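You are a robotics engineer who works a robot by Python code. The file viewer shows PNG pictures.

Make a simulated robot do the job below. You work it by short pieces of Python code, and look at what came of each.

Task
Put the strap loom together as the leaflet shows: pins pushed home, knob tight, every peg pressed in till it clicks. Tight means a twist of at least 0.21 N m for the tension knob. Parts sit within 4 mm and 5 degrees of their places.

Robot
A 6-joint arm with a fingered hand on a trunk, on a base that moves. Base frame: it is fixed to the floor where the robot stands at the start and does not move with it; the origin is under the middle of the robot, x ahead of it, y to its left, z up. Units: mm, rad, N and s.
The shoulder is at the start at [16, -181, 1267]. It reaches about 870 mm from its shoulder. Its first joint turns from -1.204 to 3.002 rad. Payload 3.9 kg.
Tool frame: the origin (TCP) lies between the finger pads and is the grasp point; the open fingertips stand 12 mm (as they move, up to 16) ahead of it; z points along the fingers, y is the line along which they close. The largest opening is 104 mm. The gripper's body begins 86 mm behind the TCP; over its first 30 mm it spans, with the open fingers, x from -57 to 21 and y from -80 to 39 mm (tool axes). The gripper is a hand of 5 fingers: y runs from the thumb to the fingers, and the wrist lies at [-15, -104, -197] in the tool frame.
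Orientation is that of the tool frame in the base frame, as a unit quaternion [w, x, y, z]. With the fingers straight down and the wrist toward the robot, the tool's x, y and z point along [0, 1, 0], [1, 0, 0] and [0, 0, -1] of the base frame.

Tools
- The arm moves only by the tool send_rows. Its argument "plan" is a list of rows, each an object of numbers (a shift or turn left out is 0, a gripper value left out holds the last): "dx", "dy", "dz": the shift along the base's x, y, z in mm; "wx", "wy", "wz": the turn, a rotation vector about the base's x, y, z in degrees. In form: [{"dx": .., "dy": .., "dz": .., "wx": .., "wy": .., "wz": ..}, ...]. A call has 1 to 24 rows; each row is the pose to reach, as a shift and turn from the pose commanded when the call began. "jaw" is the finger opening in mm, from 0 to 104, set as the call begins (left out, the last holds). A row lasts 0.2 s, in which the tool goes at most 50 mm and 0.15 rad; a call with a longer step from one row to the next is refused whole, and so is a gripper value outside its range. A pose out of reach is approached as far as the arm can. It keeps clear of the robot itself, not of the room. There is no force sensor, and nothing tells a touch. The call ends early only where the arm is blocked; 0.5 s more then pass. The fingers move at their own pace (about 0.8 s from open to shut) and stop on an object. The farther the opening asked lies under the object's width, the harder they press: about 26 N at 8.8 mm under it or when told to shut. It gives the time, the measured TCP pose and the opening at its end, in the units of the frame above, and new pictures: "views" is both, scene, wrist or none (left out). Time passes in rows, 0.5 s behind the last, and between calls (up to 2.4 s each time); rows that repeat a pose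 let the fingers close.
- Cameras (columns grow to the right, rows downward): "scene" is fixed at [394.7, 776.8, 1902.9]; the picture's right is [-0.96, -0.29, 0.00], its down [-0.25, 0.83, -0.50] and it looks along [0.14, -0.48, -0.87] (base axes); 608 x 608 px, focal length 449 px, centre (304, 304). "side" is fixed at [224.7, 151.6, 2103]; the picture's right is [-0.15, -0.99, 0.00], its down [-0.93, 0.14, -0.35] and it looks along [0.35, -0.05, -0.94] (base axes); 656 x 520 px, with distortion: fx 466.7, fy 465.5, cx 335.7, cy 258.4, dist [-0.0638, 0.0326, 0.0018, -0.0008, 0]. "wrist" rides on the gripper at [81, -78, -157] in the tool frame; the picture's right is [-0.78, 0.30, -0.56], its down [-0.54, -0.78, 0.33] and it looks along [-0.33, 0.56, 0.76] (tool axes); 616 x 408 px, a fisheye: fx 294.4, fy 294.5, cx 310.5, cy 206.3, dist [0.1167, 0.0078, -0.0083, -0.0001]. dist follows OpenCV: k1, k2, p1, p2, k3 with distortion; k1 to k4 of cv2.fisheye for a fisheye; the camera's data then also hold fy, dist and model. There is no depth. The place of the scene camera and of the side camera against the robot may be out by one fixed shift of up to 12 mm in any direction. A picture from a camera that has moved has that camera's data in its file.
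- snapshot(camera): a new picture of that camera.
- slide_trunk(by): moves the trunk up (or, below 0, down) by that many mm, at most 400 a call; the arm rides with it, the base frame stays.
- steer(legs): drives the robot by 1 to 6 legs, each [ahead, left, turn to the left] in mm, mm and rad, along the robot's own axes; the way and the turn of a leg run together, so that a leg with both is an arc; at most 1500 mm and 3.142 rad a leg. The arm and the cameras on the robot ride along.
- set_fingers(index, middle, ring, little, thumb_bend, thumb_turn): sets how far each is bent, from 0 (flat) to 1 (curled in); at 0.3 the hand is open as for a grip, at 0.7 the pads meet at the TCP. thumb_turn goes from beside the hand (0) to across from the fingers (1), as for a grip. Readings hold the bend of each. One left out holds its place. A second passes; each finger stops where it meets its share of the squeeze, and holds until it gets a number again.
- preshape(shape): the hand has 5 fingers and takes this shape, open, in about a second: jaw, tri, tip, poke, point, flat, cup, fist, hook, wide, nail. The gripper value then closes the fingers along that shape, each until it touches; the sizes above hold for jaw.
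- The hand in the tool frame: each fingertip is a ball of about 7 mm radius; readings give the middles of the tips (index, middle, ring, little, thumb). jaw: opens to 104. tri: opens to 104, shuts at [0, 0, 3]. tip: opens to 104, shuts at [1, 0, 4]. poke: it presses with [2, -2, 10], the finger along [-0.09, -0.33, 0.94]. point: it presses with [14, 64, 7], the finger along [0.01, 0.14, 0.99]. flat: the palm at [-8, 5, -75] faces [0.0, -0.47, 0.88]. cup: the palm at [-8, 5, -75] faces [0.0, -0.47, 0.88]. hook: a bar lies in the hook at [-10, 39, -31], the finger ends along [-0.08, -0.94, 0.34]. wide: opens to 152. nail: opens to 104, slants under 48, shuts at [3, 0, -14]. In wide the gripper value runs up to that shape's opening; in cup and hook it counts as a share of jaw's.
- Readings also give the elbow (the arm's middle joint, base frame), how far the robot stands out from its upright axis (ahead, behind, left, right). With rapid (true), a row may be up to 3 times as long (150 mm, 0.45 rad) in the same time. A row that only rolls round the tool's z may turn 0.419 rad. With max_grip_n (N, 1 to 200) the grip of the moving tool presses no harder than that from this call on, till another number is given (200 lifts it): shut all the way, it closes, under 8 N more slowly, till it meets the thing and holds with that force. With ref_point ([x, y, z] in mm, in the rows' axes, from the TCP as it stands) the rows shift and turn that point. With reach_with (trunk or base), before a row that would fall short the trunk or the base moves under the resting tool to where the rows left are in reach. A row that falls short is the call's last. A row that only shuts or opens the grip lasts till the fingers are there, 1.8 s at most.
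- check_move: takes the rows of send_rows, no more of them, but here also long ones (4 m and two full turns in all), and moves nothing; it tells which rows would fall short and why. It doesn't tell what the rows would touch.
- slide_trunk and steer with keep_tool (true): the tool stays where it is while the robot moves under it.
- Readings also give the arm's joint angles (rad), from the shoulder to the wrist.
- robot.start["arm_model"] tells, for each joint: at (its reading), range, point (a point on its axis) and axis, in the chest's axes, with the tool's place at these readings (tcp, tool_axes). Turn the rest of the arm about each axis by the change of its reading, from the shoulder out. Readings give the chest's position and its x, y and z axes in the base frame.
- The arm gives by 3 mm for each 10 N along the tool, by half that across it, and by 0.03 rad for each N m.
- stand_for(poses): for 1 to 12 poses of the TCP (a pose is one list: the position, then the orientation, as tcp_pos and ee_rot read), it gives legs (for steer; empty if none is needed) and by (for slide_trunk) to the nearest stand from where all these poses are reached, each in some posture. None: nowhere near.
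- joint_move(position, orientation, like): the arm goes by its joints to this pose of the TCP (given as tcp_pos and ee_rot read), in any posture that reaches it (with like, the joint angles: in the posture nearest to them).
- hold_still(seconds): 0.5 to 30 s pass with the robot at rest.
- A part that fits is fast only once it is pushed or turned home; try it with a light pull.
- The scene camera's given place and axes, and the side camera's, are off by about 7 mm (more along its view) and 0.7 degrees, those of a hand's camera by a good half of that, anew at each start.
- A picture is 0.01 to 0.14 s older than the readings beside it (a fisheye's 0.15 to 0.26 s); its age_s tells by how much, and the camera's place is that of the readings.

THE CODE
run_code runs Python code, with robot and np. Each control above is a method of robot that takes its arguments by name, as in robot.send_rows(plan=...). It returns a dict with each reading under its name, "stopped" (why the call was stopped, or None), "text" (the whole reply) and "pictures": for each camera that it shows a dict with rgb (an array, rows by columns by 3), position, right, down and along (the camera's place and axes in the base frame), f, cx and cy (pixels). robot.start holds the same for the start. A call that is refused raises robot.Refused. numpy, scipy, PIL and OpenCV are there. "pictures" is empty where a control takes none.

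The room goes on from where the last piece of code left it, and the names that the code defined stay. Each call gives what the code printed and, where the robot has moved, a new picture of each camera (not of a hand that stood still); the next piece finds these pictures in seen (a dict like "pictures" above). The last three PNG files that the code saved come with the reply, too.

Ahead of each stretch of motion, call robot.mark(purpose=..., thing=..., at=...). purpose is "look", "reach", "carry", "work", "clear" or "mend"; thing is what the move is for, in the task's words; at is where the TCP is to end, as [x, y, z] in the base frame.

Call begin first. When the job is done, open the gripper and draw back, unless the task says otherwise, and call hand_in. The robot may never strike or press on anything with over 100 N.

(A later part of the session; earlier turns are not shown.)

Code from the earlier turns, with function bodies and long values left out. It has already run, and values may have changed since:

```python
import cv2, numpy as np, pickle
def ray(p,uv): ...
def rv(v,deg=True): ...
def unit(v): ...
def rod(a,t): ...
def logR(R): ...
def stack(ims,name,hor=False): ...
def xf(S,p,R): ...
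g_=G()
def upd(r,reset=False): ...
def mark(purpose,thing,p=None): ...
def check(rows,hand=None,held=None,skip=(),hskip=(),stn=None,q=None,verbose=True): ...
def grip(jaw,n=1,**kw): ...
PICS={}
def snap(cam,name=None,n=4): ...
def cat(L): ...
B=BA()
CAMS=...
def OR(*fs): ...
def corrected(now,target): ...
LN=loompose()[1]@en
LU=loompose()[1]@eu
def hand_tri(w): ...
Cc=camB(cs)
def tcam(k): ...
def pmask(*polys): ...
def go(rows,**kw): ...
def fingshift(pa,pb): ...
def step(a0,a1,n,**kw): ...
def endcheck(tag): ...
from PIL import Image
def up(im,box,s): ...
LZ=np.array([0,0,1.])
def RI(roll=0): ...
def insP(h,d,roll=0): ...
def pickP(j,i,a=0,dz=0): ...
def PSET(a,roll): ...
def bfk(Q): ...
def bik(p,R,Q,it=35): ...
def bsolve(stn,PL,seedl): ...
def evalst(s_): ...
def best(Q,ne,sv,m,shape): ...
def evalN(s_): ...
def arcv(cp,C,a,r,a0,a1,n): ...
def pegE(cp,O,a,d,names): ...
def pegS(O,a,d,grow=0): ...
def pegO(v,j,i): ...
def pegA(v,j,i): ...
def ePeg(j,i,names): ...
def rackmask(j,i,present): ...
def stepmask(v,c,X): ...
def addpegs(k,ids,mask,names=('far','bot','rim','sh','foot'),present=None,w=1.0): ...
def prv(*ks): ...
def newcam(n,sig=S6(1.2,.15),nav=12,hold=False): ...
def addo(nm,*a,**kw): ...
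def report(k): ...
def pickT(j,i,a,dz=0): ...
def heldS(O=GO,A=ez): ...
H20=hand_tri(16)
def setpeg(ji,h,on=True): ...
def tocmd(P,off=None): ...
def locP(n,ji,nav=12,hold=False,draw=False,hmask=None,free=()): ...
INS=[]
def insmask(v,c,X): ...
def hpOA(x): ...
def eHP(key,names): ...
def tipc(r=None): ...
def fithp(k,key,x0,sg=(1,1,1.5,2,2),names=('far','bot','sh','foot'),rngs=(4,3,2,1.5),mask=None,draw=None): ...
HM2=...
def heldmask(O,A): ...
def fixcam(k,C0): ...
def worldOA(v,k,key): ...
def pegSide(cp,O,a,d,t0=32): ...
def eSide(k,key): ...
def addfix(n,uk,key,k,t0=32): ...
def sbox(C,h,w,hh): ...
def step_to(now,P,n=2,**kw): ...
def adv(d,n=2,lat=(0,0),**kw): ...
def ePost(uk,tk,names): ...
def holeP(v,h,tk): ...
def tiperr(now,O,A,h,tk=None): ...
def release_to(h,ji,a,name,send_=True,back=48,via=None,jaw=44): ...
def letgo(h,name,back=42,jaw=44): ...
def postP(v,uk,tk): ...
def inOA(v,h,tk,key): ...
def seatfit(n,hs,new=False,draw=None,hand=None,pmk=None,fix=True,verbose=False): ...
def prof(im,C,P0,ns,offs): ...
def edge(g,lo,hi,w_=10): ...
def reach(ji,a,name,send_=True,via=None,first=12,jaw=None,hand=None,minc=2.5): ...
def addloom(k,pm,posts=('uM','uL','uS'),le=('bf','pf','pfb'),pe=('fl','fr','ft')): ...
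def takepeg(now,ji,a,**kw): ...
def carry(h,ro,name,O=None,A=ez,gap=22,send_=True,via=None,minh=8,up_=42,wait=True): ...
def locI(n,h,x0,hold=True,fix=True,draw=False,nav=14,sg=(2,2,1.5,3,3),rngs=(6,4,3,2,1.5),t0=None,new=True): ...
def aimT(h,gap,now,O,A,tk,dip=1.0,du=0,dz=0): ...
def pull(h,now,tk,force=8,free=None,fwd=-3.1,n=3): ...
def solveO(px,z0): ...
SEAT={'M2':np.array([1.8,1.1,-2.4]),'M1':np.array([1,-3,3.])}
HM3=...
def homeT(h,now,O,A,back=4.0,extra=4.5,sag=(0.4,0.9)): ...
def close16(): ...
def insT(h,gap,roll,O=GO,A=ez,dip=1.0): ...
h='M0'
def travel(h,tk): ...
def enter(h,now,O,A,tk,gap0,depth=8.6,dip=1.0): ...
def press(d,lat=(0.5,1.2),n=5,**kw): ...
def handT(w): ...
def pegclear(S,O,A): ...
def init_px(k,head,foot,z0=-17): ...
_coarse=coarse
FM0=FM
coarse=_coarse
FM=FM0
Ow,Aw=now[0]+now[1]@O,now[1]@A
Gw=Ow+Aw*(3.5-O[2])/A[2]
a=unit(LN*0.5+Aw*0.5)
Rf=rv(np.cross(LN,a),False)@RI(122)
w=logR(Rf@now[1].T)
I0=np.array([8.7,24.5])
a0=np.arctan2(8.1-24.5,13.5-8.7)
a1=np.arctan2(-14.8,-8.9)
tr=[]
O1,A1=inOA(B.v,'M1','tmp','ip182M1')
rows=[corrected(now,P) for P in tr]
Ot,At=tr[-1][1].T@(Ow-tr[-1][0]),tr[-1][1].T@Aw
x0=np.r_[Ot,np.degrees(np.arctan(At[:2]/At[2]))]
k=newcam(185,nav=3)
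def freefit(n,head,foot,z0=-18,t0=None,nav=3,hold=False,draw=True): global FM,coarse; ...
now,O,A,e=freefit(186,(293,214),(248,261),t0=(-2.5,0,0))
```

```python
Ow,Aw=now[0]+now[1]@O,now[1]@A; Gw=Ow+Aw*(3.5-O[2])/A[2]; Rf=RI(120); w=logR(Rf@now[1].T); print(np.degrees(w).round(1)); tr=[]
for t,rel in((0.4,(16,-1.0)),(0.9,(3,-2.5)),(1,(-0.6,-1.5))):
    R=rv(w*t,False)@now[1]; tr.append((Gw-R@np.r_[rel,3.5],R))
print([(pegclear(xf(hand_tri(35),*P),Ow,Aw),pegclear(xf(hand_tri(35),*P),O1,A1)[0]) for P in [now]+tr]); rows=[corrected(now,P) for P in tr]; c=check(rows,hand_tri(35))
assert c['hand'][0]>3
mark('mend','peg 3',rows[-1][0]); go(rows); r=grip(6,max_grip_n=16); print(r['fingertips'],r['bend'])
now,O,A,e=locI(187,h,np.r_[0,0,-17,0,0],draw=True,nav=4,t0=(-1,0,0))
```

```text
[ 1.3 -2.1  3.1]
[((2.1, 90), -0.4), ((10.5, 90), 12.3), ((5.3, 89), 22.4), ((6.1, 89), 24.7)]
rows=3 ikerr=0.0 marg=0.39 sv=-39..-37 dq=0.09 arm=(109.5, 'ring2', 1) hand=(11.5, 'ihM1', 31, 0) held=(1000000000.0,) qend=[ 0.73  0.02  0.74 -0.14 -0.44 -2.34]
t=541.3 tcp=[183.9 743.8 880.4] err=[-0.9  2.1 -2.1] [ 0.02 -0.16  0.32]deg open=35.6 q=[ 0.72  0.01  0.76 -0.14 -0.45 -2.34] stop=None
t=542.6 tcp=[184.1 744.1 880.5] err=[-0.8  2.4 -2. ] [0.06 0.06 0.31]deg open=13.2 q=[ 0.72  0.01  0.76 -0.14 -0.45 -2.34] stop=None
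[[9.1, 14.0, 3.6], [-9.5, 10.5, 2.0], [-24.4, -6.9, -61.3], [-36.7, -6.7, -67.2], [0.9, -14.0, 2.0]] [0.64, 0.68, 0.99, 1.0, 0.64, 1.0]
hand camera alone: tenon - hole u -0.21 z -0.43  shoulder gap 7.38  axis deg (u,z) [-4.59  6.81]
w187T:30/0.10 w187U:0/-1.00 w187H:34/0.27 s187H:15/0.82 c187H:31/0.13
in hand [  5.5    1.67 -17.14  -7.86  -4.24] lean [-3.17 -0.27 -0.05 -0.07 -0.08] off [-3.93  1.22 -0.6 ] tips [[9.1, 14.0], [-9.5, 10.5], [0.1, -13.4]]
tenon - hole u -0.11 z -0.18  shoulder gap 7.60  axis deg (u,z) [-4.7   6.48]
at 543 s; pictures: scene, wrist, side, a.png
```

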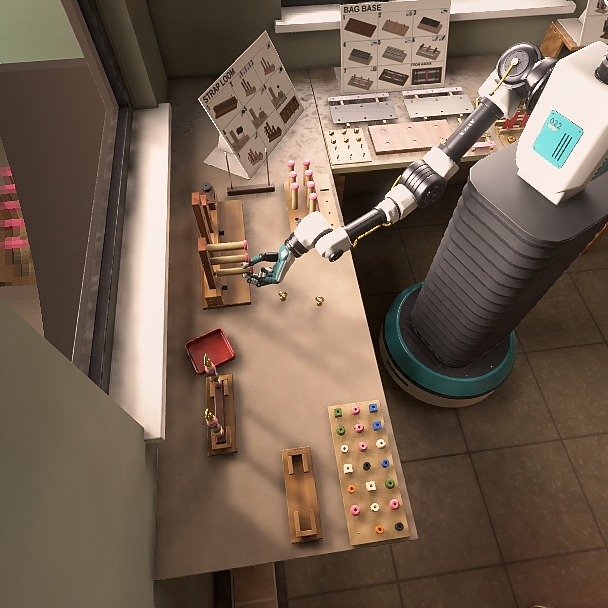

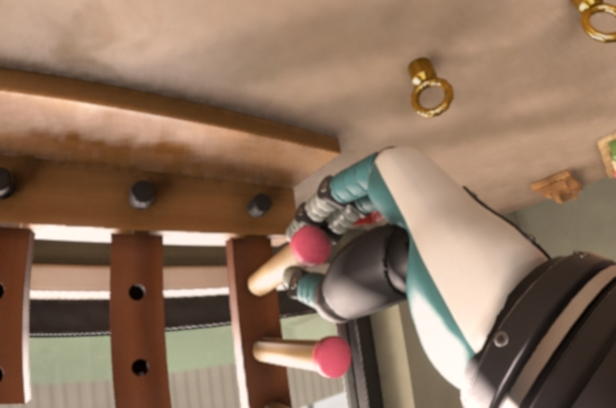

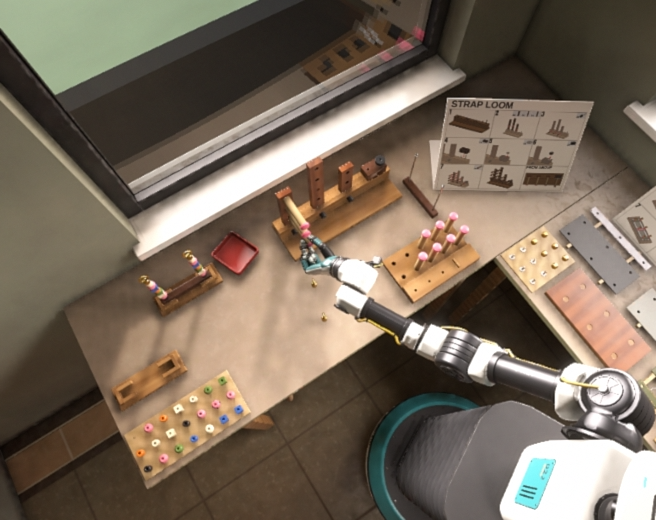

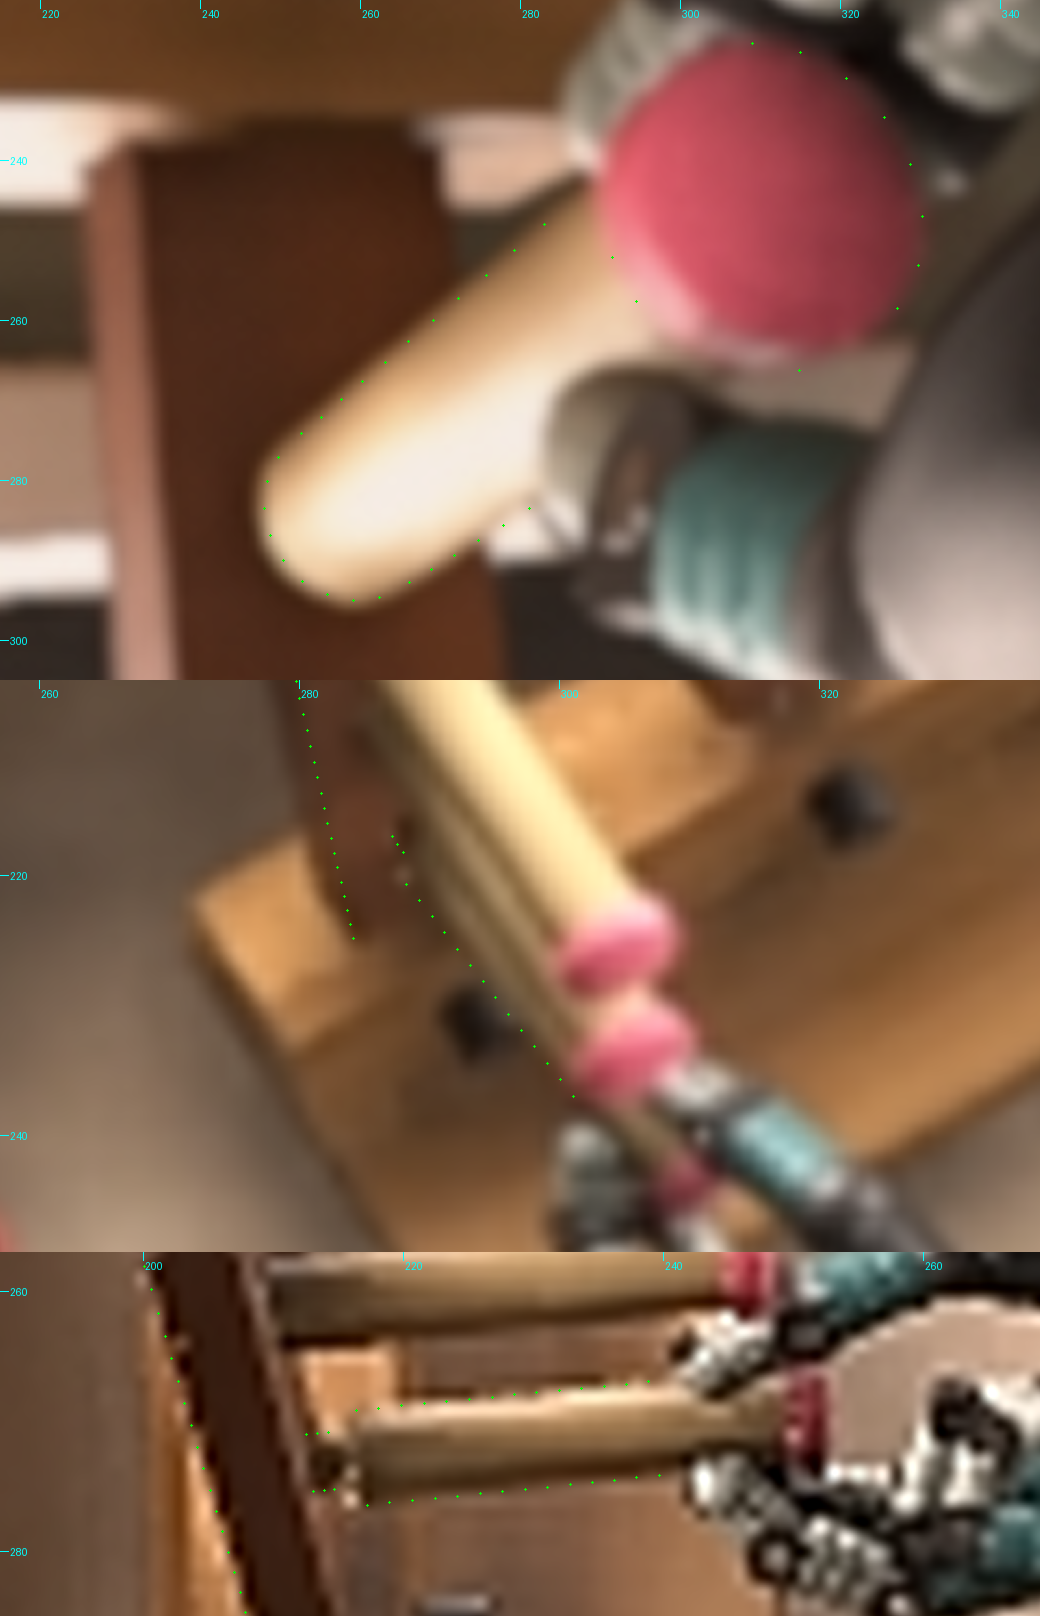

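```python
T=homeT(h,now,O,A,back=3.8,extra=-4.0,sag=(0.2,0.6)); d=T[0]-g_.cmd[0]; print((d@np.array([LU,LN,LZ]).T).round(1)); lat=d-LN*(d@LN); p,R=g_.cmd
Rf=rod(LU,-np.radians(1.0))@R
go([(p+lat*a+LN*(d@LN)*b,rod(LU,-np.radians(a))@R) for a,b in((.3,.3),(.65,.55),(1,.8),(1,1))])
now,O,A,e=locI(188,h,B.v['h187'],draw=True,nav=8,t0=(3.7,0,0)); print('at tips',(O+A*(3.5-O[2])/A[2]).round(1),g_.r['opening'])
```

```text
[-6.3  4.9 13.5]
t=544.4 tcp=[176.5 746.1 894. ] err=[-1.9 -0.5 -2. ] [-0.23  0.05  0.24]deg open=11.0 q=[ 0.75  0.    0.77 -0.13 -0.51 -2.35] stop=None
hand camera alone: tenon - hole u -1.22 z 0.52  shoulder gap 4.23  axis deg (u,z) [-0.23 -0.01]
w188T:32/0.09 w188U:0/-1.00 w188H:38/0.41 s188H:14/1.31 c188H:34/0.11
in hand [  2.85   0.48 -17.88  -0.7   -0.35] lean [ 3.76 -0.28 -0.01  0.03 -0.03] off [-4.27  0.3  -0.69] tips [[9.0, 13.3], [-9.6, 10.2], [-0.3, -14.1]]
tenon - hole u -0.47 z 0.67  shoulder gap 5.68  axis deg (u,z) [-0.32  0.32]
at tips [2.6 0.3 3.5] 10.9
at 545 s; pictures: scene, wrist, side, a.png
```

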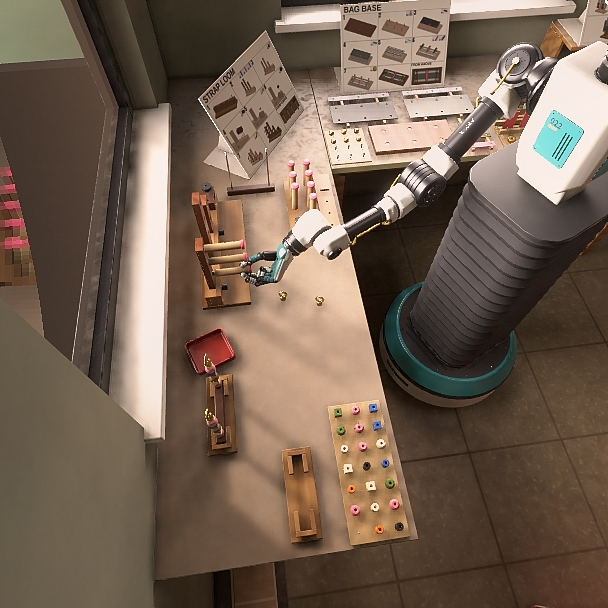

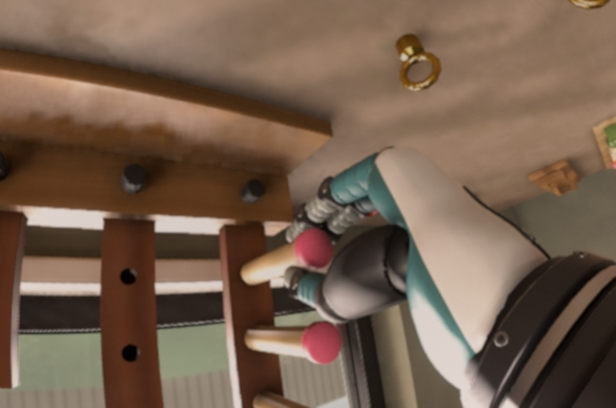

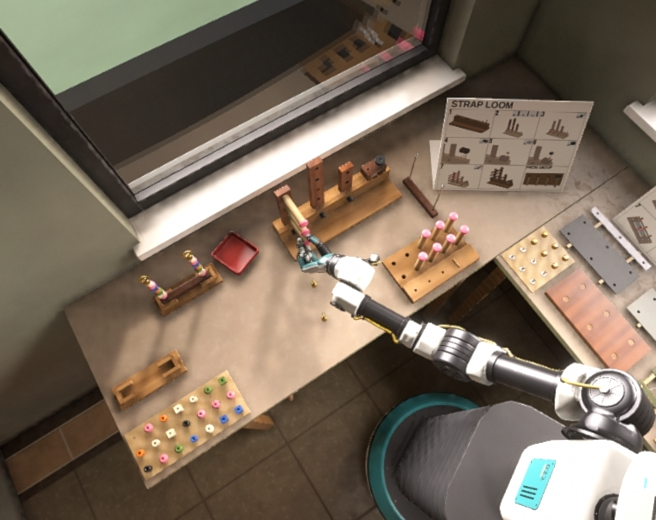

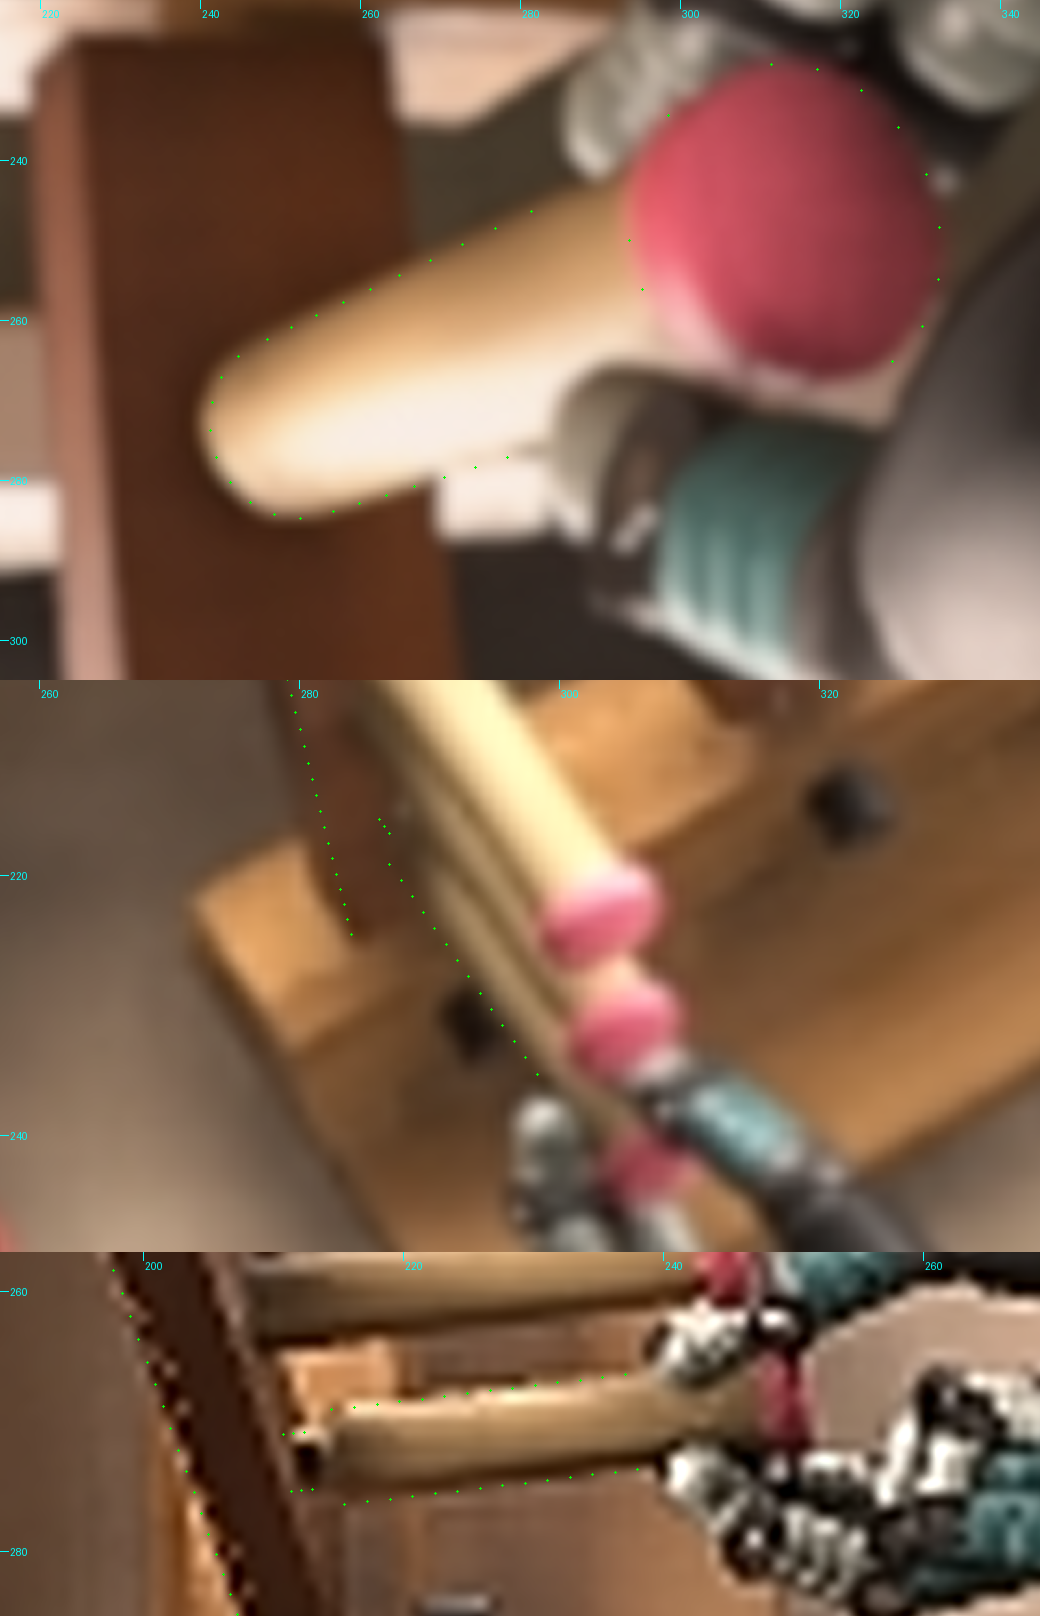

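```python
import inspect
import dis
dis.dis(carry)
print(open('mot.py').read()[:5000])
```

```text
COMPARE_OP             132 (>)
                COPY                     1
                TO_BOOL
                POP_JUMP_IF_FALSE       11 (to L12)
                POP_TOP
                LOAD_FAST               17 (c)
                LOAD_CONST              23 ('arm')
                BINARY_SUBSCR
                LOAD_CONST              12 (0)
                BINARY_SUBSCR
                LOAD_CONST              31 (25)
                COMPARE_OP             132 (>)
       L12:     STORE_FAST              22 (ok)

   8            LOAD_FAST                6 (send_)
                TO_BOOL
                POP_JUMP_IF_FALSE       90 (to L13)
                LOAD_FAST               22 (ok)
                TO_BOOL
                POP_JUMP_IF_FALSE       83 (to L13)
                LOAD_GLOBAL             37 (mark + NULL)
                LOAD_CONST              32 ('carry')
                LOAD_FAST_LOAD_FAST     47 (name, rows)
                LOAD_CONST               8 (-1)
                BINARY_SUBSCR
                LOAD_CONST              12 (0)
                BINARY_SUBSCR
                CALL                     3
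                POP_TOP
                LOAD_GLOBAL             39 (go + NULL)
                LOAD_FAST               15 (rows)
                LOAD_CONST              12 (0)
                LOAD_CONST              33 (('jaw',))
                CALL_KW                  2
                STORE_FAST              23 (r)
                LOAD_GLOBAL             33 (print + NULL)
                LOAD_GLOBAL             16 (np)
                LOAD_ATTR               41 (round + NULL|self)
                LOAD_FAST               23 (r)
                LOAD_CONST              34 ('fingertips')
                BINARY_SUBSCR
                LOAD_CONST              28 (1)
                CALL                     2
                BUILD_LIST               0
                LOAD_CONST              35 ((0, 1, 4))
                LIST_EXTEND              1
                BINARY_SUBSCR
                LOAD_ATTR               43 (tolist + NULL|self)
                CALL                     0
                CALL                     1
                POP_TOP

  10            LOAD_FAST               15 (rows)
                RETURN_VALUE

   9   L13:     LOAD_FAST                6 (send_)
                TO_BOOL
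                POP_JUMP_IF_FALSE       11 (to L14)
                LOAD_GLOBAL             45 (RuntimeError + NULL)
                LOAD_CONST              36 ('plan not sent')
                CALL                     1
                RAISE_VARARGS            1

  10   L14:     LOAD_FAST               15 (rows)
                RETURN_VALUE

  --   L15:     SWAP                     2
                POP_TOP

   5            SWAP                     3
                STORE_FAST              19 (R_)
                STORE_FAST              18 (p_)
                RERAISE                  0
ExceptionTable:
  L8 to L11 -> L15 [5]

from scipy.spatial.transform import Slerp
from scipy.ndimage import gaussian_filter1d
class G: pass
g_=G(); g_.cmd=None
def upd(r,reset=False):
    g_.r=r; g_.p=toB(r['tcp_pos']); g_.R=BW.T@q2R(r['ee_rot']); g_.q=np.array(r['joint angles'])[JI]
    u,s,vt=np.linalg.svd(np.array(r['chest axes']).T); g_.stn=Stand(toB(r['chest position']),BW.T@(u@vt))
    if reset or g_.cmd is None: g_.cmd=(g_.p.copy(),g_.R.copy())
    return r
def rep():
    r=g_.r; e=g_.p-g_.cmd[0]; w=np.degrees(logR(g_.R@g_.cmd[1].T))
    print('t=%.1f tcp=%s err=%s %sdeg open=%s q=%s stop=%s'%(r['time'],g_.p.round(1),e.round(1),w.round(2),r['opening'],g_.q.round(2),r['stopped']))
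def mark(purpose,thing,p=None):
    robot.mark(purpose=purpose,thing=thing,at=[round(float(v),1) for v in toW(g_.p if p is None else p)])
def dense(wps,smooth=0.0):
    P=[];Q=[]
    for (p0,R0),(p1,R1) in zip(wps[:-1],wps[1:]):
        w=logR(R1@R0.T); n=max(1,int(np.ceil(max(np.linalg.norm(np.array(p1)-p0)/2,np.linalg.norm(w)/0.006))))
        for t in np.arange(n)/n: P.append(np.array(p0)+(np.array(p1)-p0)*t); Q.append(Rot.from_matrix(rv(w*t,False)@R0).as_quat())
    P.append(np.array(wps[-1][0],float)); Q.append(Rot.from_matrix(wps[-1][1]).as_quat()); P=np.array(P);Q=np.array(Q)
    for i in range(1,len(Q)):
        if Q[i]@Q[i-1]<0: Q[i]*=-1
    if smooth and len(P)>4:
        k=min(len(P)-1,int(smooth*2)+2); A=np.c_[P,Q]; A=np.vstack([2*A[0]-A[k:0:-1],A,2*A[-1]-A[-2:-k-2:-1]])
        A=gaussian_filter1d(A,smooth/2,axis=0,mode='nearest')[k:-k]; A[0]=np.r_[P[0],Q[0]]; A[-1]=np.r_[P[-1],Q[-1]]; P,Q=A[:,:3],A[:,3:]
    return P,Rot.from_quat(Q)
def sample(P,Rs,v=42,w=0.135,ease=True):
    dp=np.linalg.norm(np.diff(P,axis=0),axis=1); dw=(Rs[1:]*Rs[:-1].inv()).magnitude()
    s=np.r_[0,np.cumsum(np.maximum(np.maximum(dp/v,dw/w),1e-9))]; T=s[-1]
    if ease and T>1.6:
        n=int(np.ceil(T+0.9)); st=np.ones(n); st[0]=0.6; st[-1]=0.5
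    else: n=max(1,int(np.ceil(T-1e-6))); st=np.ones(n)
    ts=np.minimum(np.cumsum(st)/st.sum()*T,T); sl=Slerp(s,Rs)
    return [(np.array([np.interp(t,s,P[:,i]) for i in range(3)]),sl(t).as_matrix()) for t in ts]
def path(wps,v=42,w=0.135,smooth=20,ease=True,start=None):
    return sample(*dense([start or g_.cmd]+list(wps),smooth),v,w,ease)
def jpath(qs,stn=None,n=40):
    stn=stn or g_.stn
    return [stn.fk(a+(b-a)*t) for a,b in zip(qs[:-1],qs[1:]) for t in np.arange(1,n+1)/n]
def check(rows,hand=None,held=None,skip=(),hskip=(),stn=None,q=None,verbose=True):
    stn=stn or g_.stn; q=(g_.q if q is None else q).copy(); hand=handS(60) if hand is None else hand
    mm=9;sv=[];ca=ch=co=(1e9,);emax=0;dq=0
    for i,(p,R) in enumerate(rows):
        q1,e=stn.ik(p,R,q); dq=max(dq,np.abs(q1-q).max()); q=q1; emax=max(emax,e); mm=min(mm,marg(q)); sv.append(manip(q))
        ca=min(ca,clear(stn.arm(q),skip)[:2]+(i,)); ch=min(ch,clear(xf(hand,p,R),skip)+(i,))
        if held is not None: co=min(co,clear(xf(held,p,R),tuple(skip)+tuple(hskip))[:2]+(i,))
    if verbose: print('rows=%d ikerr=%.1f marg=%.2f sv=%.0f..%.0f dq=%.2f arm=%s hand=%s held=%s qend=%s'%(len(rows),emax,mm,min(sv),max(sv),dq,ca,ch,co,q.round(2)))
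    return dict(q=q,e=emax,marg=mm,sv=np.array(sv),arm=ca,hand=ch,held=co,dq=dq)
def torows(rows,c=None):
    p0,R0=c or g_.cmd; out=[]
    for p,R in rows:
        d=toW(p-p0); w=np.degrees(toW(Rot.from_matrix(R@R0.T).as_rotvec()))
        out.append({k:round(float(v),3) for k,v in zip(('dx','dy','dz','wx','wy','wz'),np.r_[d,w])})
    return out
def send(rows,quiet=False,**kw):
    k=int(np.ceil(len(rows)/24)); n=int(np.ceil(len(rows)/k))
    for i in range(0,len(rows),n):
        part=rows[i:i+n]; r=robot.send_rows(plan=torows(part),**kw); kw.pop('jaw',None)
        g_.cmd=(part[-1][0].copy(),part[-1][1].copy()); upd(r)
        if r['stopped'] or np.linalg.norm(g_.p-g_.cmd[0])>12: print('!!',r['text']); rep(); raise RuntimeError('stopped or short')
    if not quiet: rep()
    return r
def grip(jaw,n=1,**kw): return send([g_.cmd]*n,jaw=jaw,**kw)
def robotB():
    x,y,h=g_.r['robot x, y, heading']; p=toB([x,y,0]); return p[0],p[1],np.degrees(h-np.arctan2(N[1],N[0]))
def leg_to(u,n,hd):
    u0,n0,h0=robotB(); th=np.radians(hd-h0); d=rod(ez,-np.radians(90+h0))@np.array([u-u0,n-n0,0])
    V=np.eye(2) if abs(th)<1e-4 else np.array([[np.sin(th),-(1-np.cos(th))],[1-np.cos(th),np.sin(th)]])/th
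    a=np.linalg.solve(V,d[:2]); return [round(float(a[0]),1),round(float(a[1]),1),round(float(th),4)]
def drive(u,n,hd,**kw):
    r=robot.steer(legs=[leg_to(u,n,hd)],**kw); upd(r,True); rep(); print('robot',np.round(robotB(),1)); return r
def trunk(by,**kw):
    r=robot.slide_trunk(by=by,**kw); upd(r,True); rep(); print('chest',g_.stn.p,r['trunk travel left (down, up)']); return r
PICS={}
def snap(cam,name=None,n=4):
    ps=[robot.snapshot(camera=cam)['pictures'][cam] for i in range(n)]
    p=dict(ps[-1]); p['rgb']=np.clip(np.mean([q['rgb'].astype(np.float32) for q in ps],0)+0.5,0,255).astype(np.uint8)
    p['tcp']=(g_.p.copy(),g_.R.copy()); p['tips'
at 545 s; pictures: none, as the robot has not moved
```

```python
h='M0'
mark('work','peg 3',g_.cmd[0]+LN*12)
r=press(12,lat=(0.7,1.2),n=4)
print(np.round(r['fingertips'],1)[[0,1,4]].tolist())
now,O,A,e=locI(189,h,B.v['h188'],t0=(4,0,0),draw=True)
```

```text
t=546.3 tcp=[177.2 759.  894.5] err=[-1.8  0.5 -2.7] [-0.23  0.05  0.24]deg open=10.1 q=[ 0.81  0.01  0.66 -0.12 -0.45 -2.35] stop=None
[[10.6, 14.2, 4.6], [-9.5, 4.4, 3.0], [-4.4, -8.4, 0.8]]
hand camera alone: tenon - hole u -3.27 z -0.94  shoulder gap -6.16  axis deg (u,z) [-1.87  2.72]
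w189T:30/0.09 w189U:0/-1.00 w189H:35/0.21 s189H:6/0.46 c189H:20/0.32
in hand [  6.4    6.   -18.62  -3.51  -1.75] lean [ 3.88  0.22 -0.   -0.01  0.02] off [-4.3  -0.17 -1.39] tips [[9.5, 14.2], [-10.0, 2.8], [-2.2, -10.7]]
tenon - hole u -2.61 z -0.70  shoulder gap -4.83  axis deg (u,z) [-2.01  2.99]
at 547 s; pictures: scene, wrist, side, a.png
```

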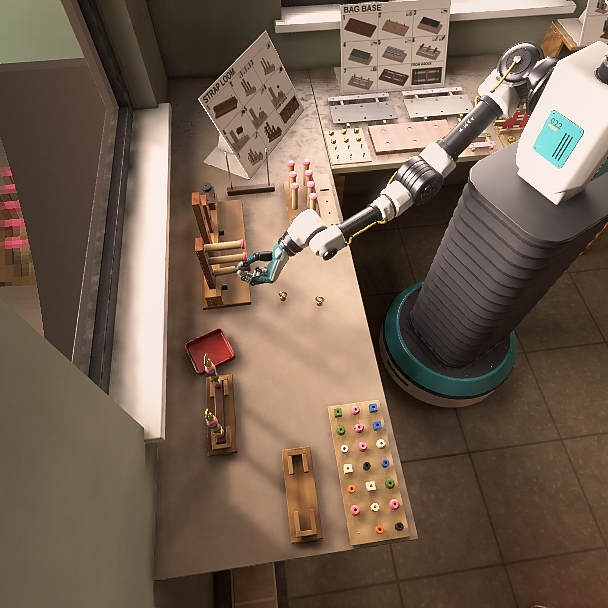

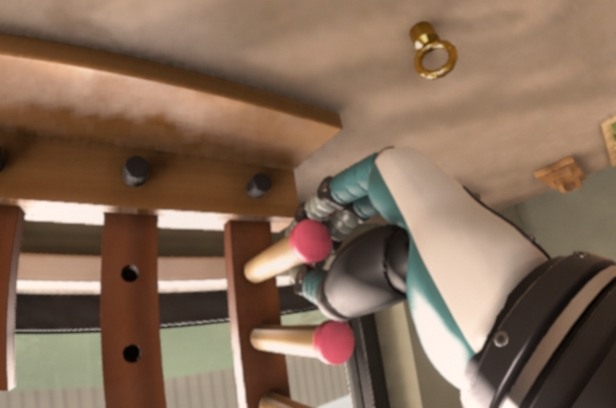

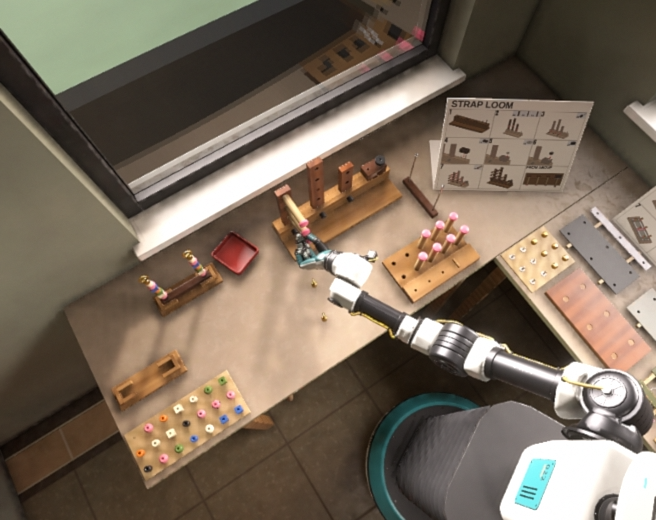

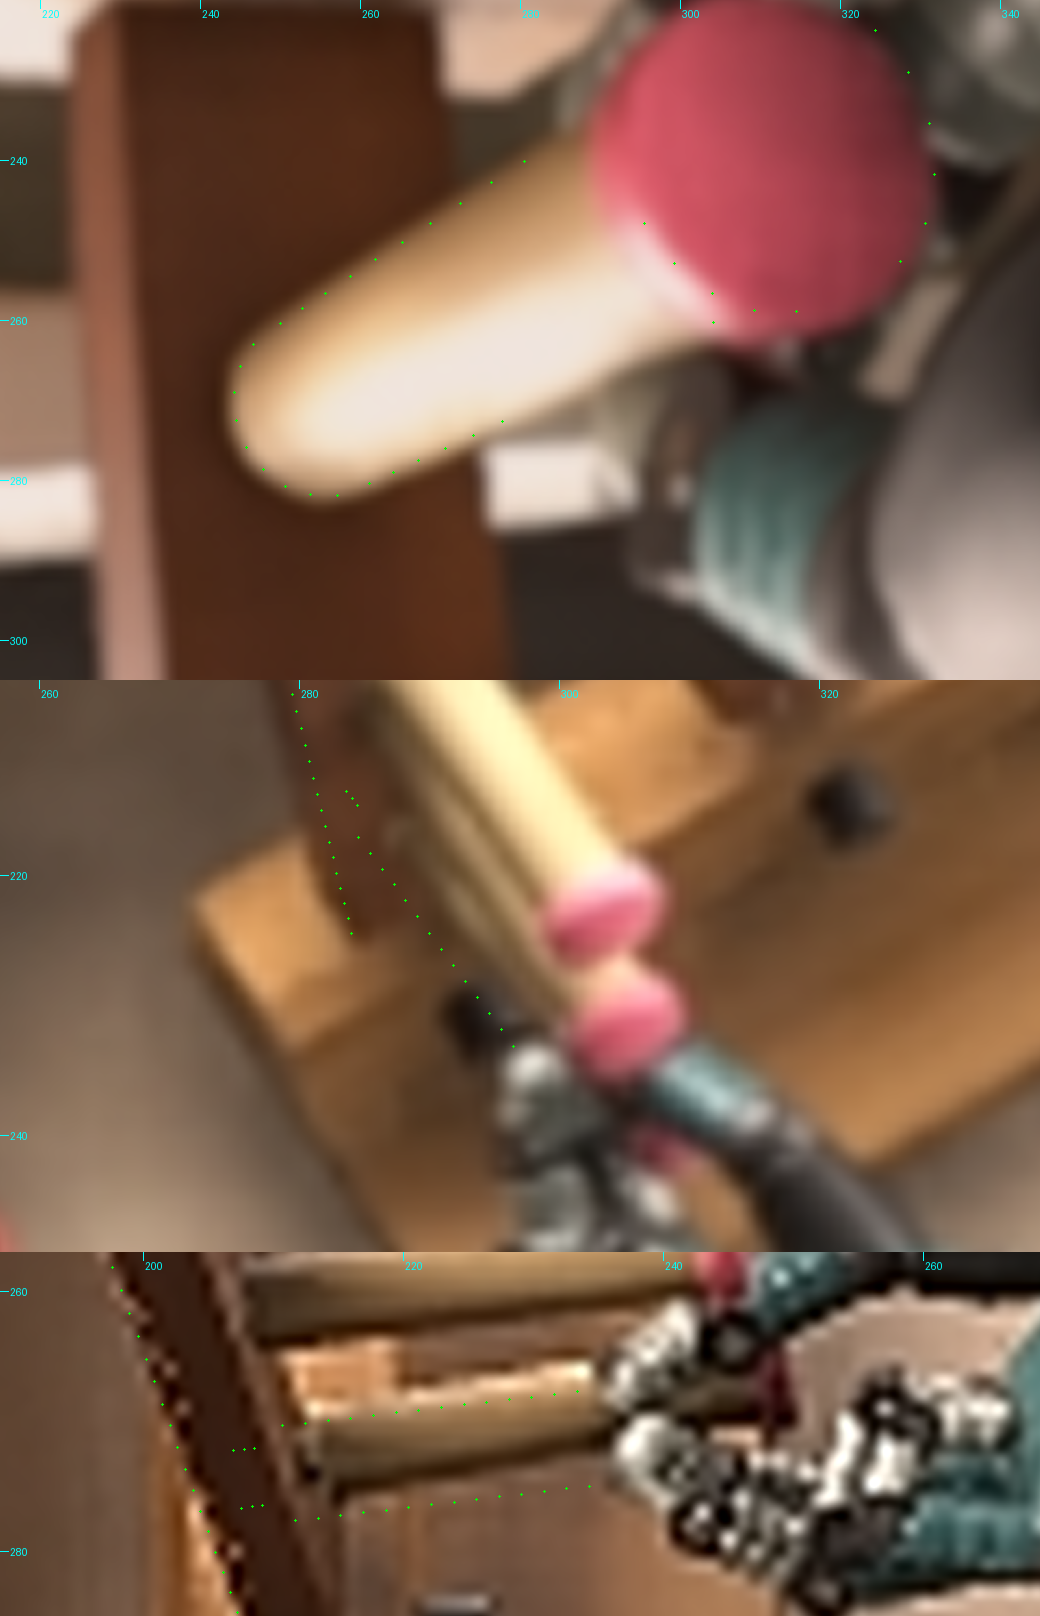

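```python
print(g_.r['text'][:1500])
r=robot.snapshot(camera='wrist'); print({k:v for k,v in r.items() if k not in('pictures','text')}.keys())
k='w189'
x0=coarse(k,-18); print(x0)
for z0 in (-18,-22,-26,-30):
    x0=coarse(k,z0); print(z0,x0.round(1))
im=Image.fromarray(PICS['w189']['rgb']).crop((200,150,420,350)).resize((1100,1000),Image.BICUBIC); im.save('a.png')
im=Image.fromarray(PICS['w188']['rgb']).crop((200,150,420,350)).resize((1100,1000),Image.BICUBIC); im.save('b.png')
```

```text
time: 546.8
tcp_pos: [764.1, 152.1, 894.9]
ee_rot: [0.666, -0.483, 0.528, -0.21]
opening: 9.1
shape: tri
bend: [0.64, 0.72, 1.0, 1.0, 0.66, 1.0]
fingertips: [[9.5, 14.2, 5.0], [-10.0, 2.8, 1.3], [-24.7, -3.7, -65.0], [-36.8, -6.2, -71.1], [-2.2, -10.7, 1.8]]
joint angles: [0.808, 0.014, 0.0, 0.661, -0.126, -0.456, -2.346]
elbow: [363.1, -156.3, 1058.4]
trunk travel left (down, up): [-373.0, 84.0]
robot x, y, heading: [47.2, -242.5, 0.883]
stands out: [778.0, 324.0, 295.0, 316.0]
chest position: [33.8, -265.9, 1269.7]
chest axes: [[0.635, 0.7722, -0.0213], [-0.7724, 0.6352, 0.0015], [0.0147, 0.0155, 0.9998]]
dict_keys(['stopped', 'taken'])
[  5.     5.   -18.    -2.33  -1.16]
-18 [  5.    5.  -18.   -2.3  -1.2]
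-22 [  8.    3.  -22.   -3.5  -0.6]
-26 [  9.    0.  -26.   -3.5   0. ]
-30 [  9.   -2.  -30.   -2.9   0.6]
at 547 s; pictures: a.png, b.png
```

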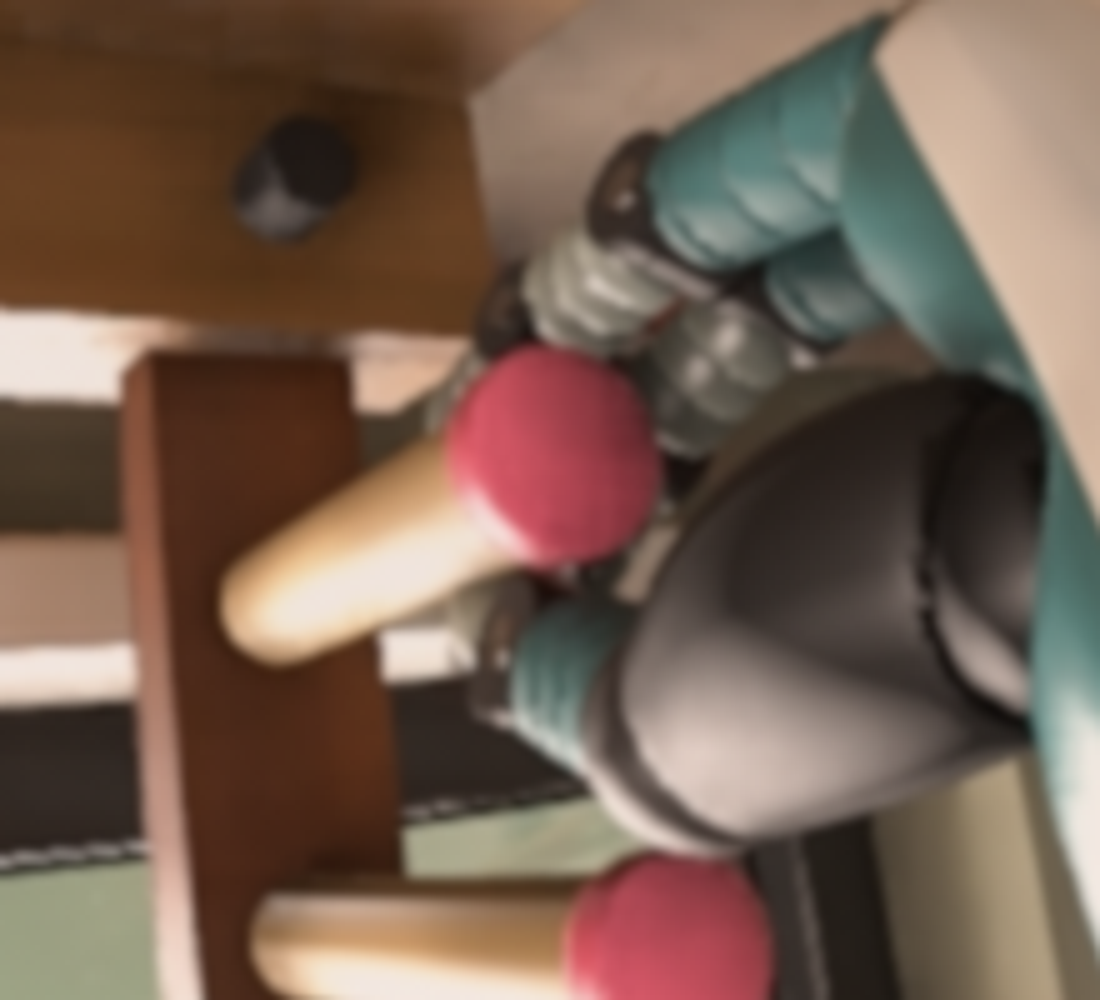

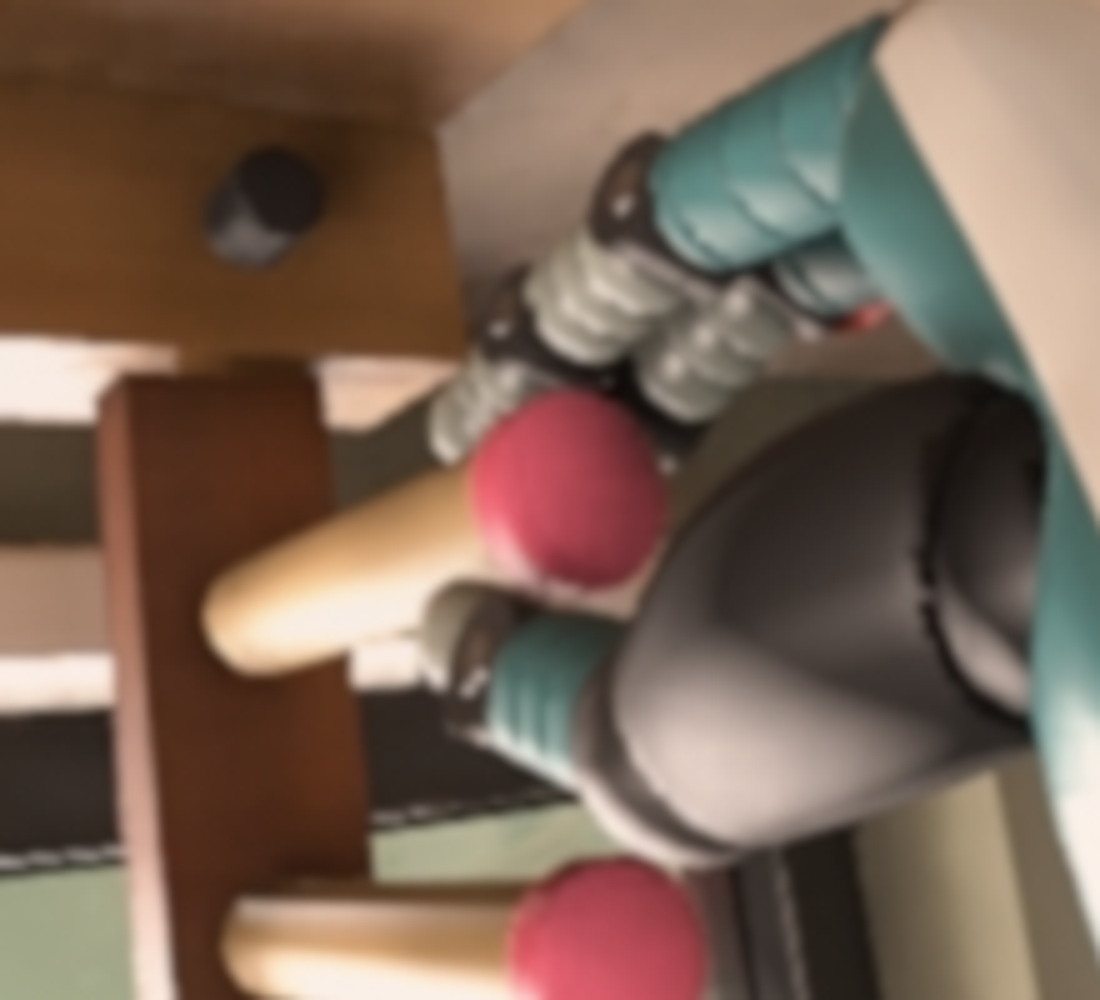

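```python
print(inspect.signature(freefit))
k='w189'
def holefit(n,h,tk,inits,draw=True,box=(215,205,345,305)):
    k='w%d'%n; key='ih%d'%n; res=[]
    eI=lambda v,c:cat(pegE(c['position'],*inOA(v,h,tk,key),v['pg'],('FAR','bot','SH','FOOT')))
    for x0 in inits:
        B.par(key,x0,[8,15,15]); B.m[key][:]=0
        addo(k+'I',CAMS[k],eI,pmask(*FM)); B.solve([key],only=[k+'I'],rngs=(5,3,2,1.5),verbose=False)
        r=[o for o in B.obs if o['name']==k+'I'][0]['r']; sc=(1/(1+(r/0.6)**2)).sum(); res.append((sc,B.v[key].copy()))
    res.sort(key=lambda t:-t[0])
    for s,v in res[:5]: print(round(s,1),v.round(2))
    B.v[key]=res[0][1]; B.solve([key],only=[k+'I'],rngs=(1.5,),verbose=False)
    now=CAMS[k](B.v)['tcpc']; O,A=inOA(B.v,h,tk,key); Ot,At=now[1].T@(O-now[0]),now[1].T@A
    print('in tool: head',Ot.round(1),'at tips',(Ot+At*(3.5-Ot[2])/At[2]).round(1),np.degrees(At[:2]).round(1))
    if draw: B.draw([k+'I'],box,8,'a.png')
    return B.v[key]
holefit(189,'M0','t189',[(g,a,b) for g in(0,3,6) for a in(-6,-3,0,3,6) for b in(-3,0,3,6)])
```

```text
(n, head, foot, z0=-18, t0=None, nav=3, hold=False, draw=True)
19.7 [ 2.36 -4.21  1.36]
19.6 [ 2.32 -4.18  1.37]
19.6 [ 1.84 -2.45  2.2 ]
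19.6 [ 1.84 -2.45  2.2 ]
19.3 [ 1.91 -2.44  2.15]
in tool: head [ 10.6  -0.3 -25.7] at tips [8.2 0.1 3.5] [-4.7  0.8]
at 547 s; pictures: a.png
```

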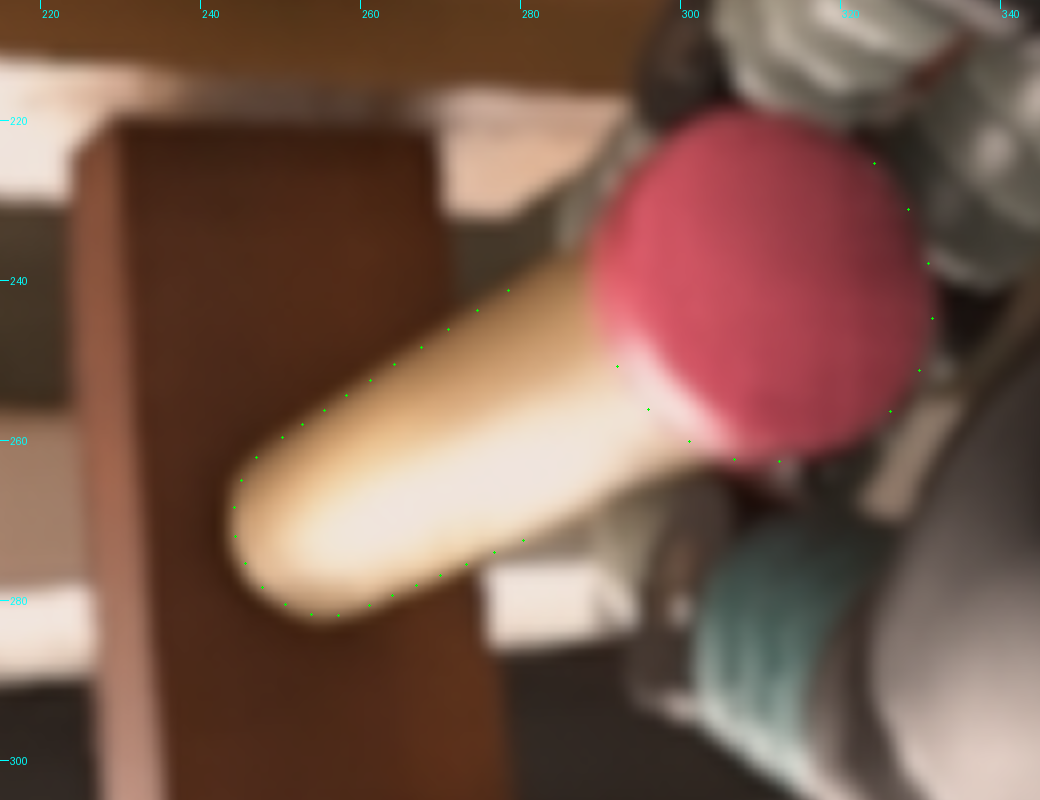

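```python
if 'M0' not in INS: INS.append('M0')
for x0 in ([2.3,-4.2,1.4],[0,-3,2],[5,-5,1]):
    SEAT['M0']=np.array(x0,float)
    seatfit(189,['M0'],hand=H20,pmk=OR(pmask(HM2),),draw=(215,205,345,305))
```

```text
uM lean [ 3.76  0.37  0.05 -0.12  0.01]; uL lean [ 0.11 -0.43  0.02 -0.05  0.23]; uS lean [-0.02  0.32  0.03 -0.05 -0.21]; 
M0 gap, tilt u, z [ 2.8  -5.5   0.62] +- [0.68 0.76 0.43]
uM lean [ 3.76  0.37  0.05 -0.11  0.  ]; uL lean [ 0.11 -0.42  0.02 -0.05  0.23]; uS lean [-0.01  0.33  0.03 -0.05 -0.2 ]; 
M0 gap, tilt u, z [ 2.83 -5.62  0.55] +- [0.67 0.69 0.39]
uM lean [ 3.76  0.37  0.05 -0.12  0.  ]; uL lean [ 0.12 -0.42  0.02 -0.05  0.23]; uS lean [-0.02  0.33  0.03 -0.05 -0.21]; 
M0 gap, tilt u, z [ 2.78 -5.52  0.62] +- [0.68 0.76 0.43]
at 547 s; pictures: a.png
```

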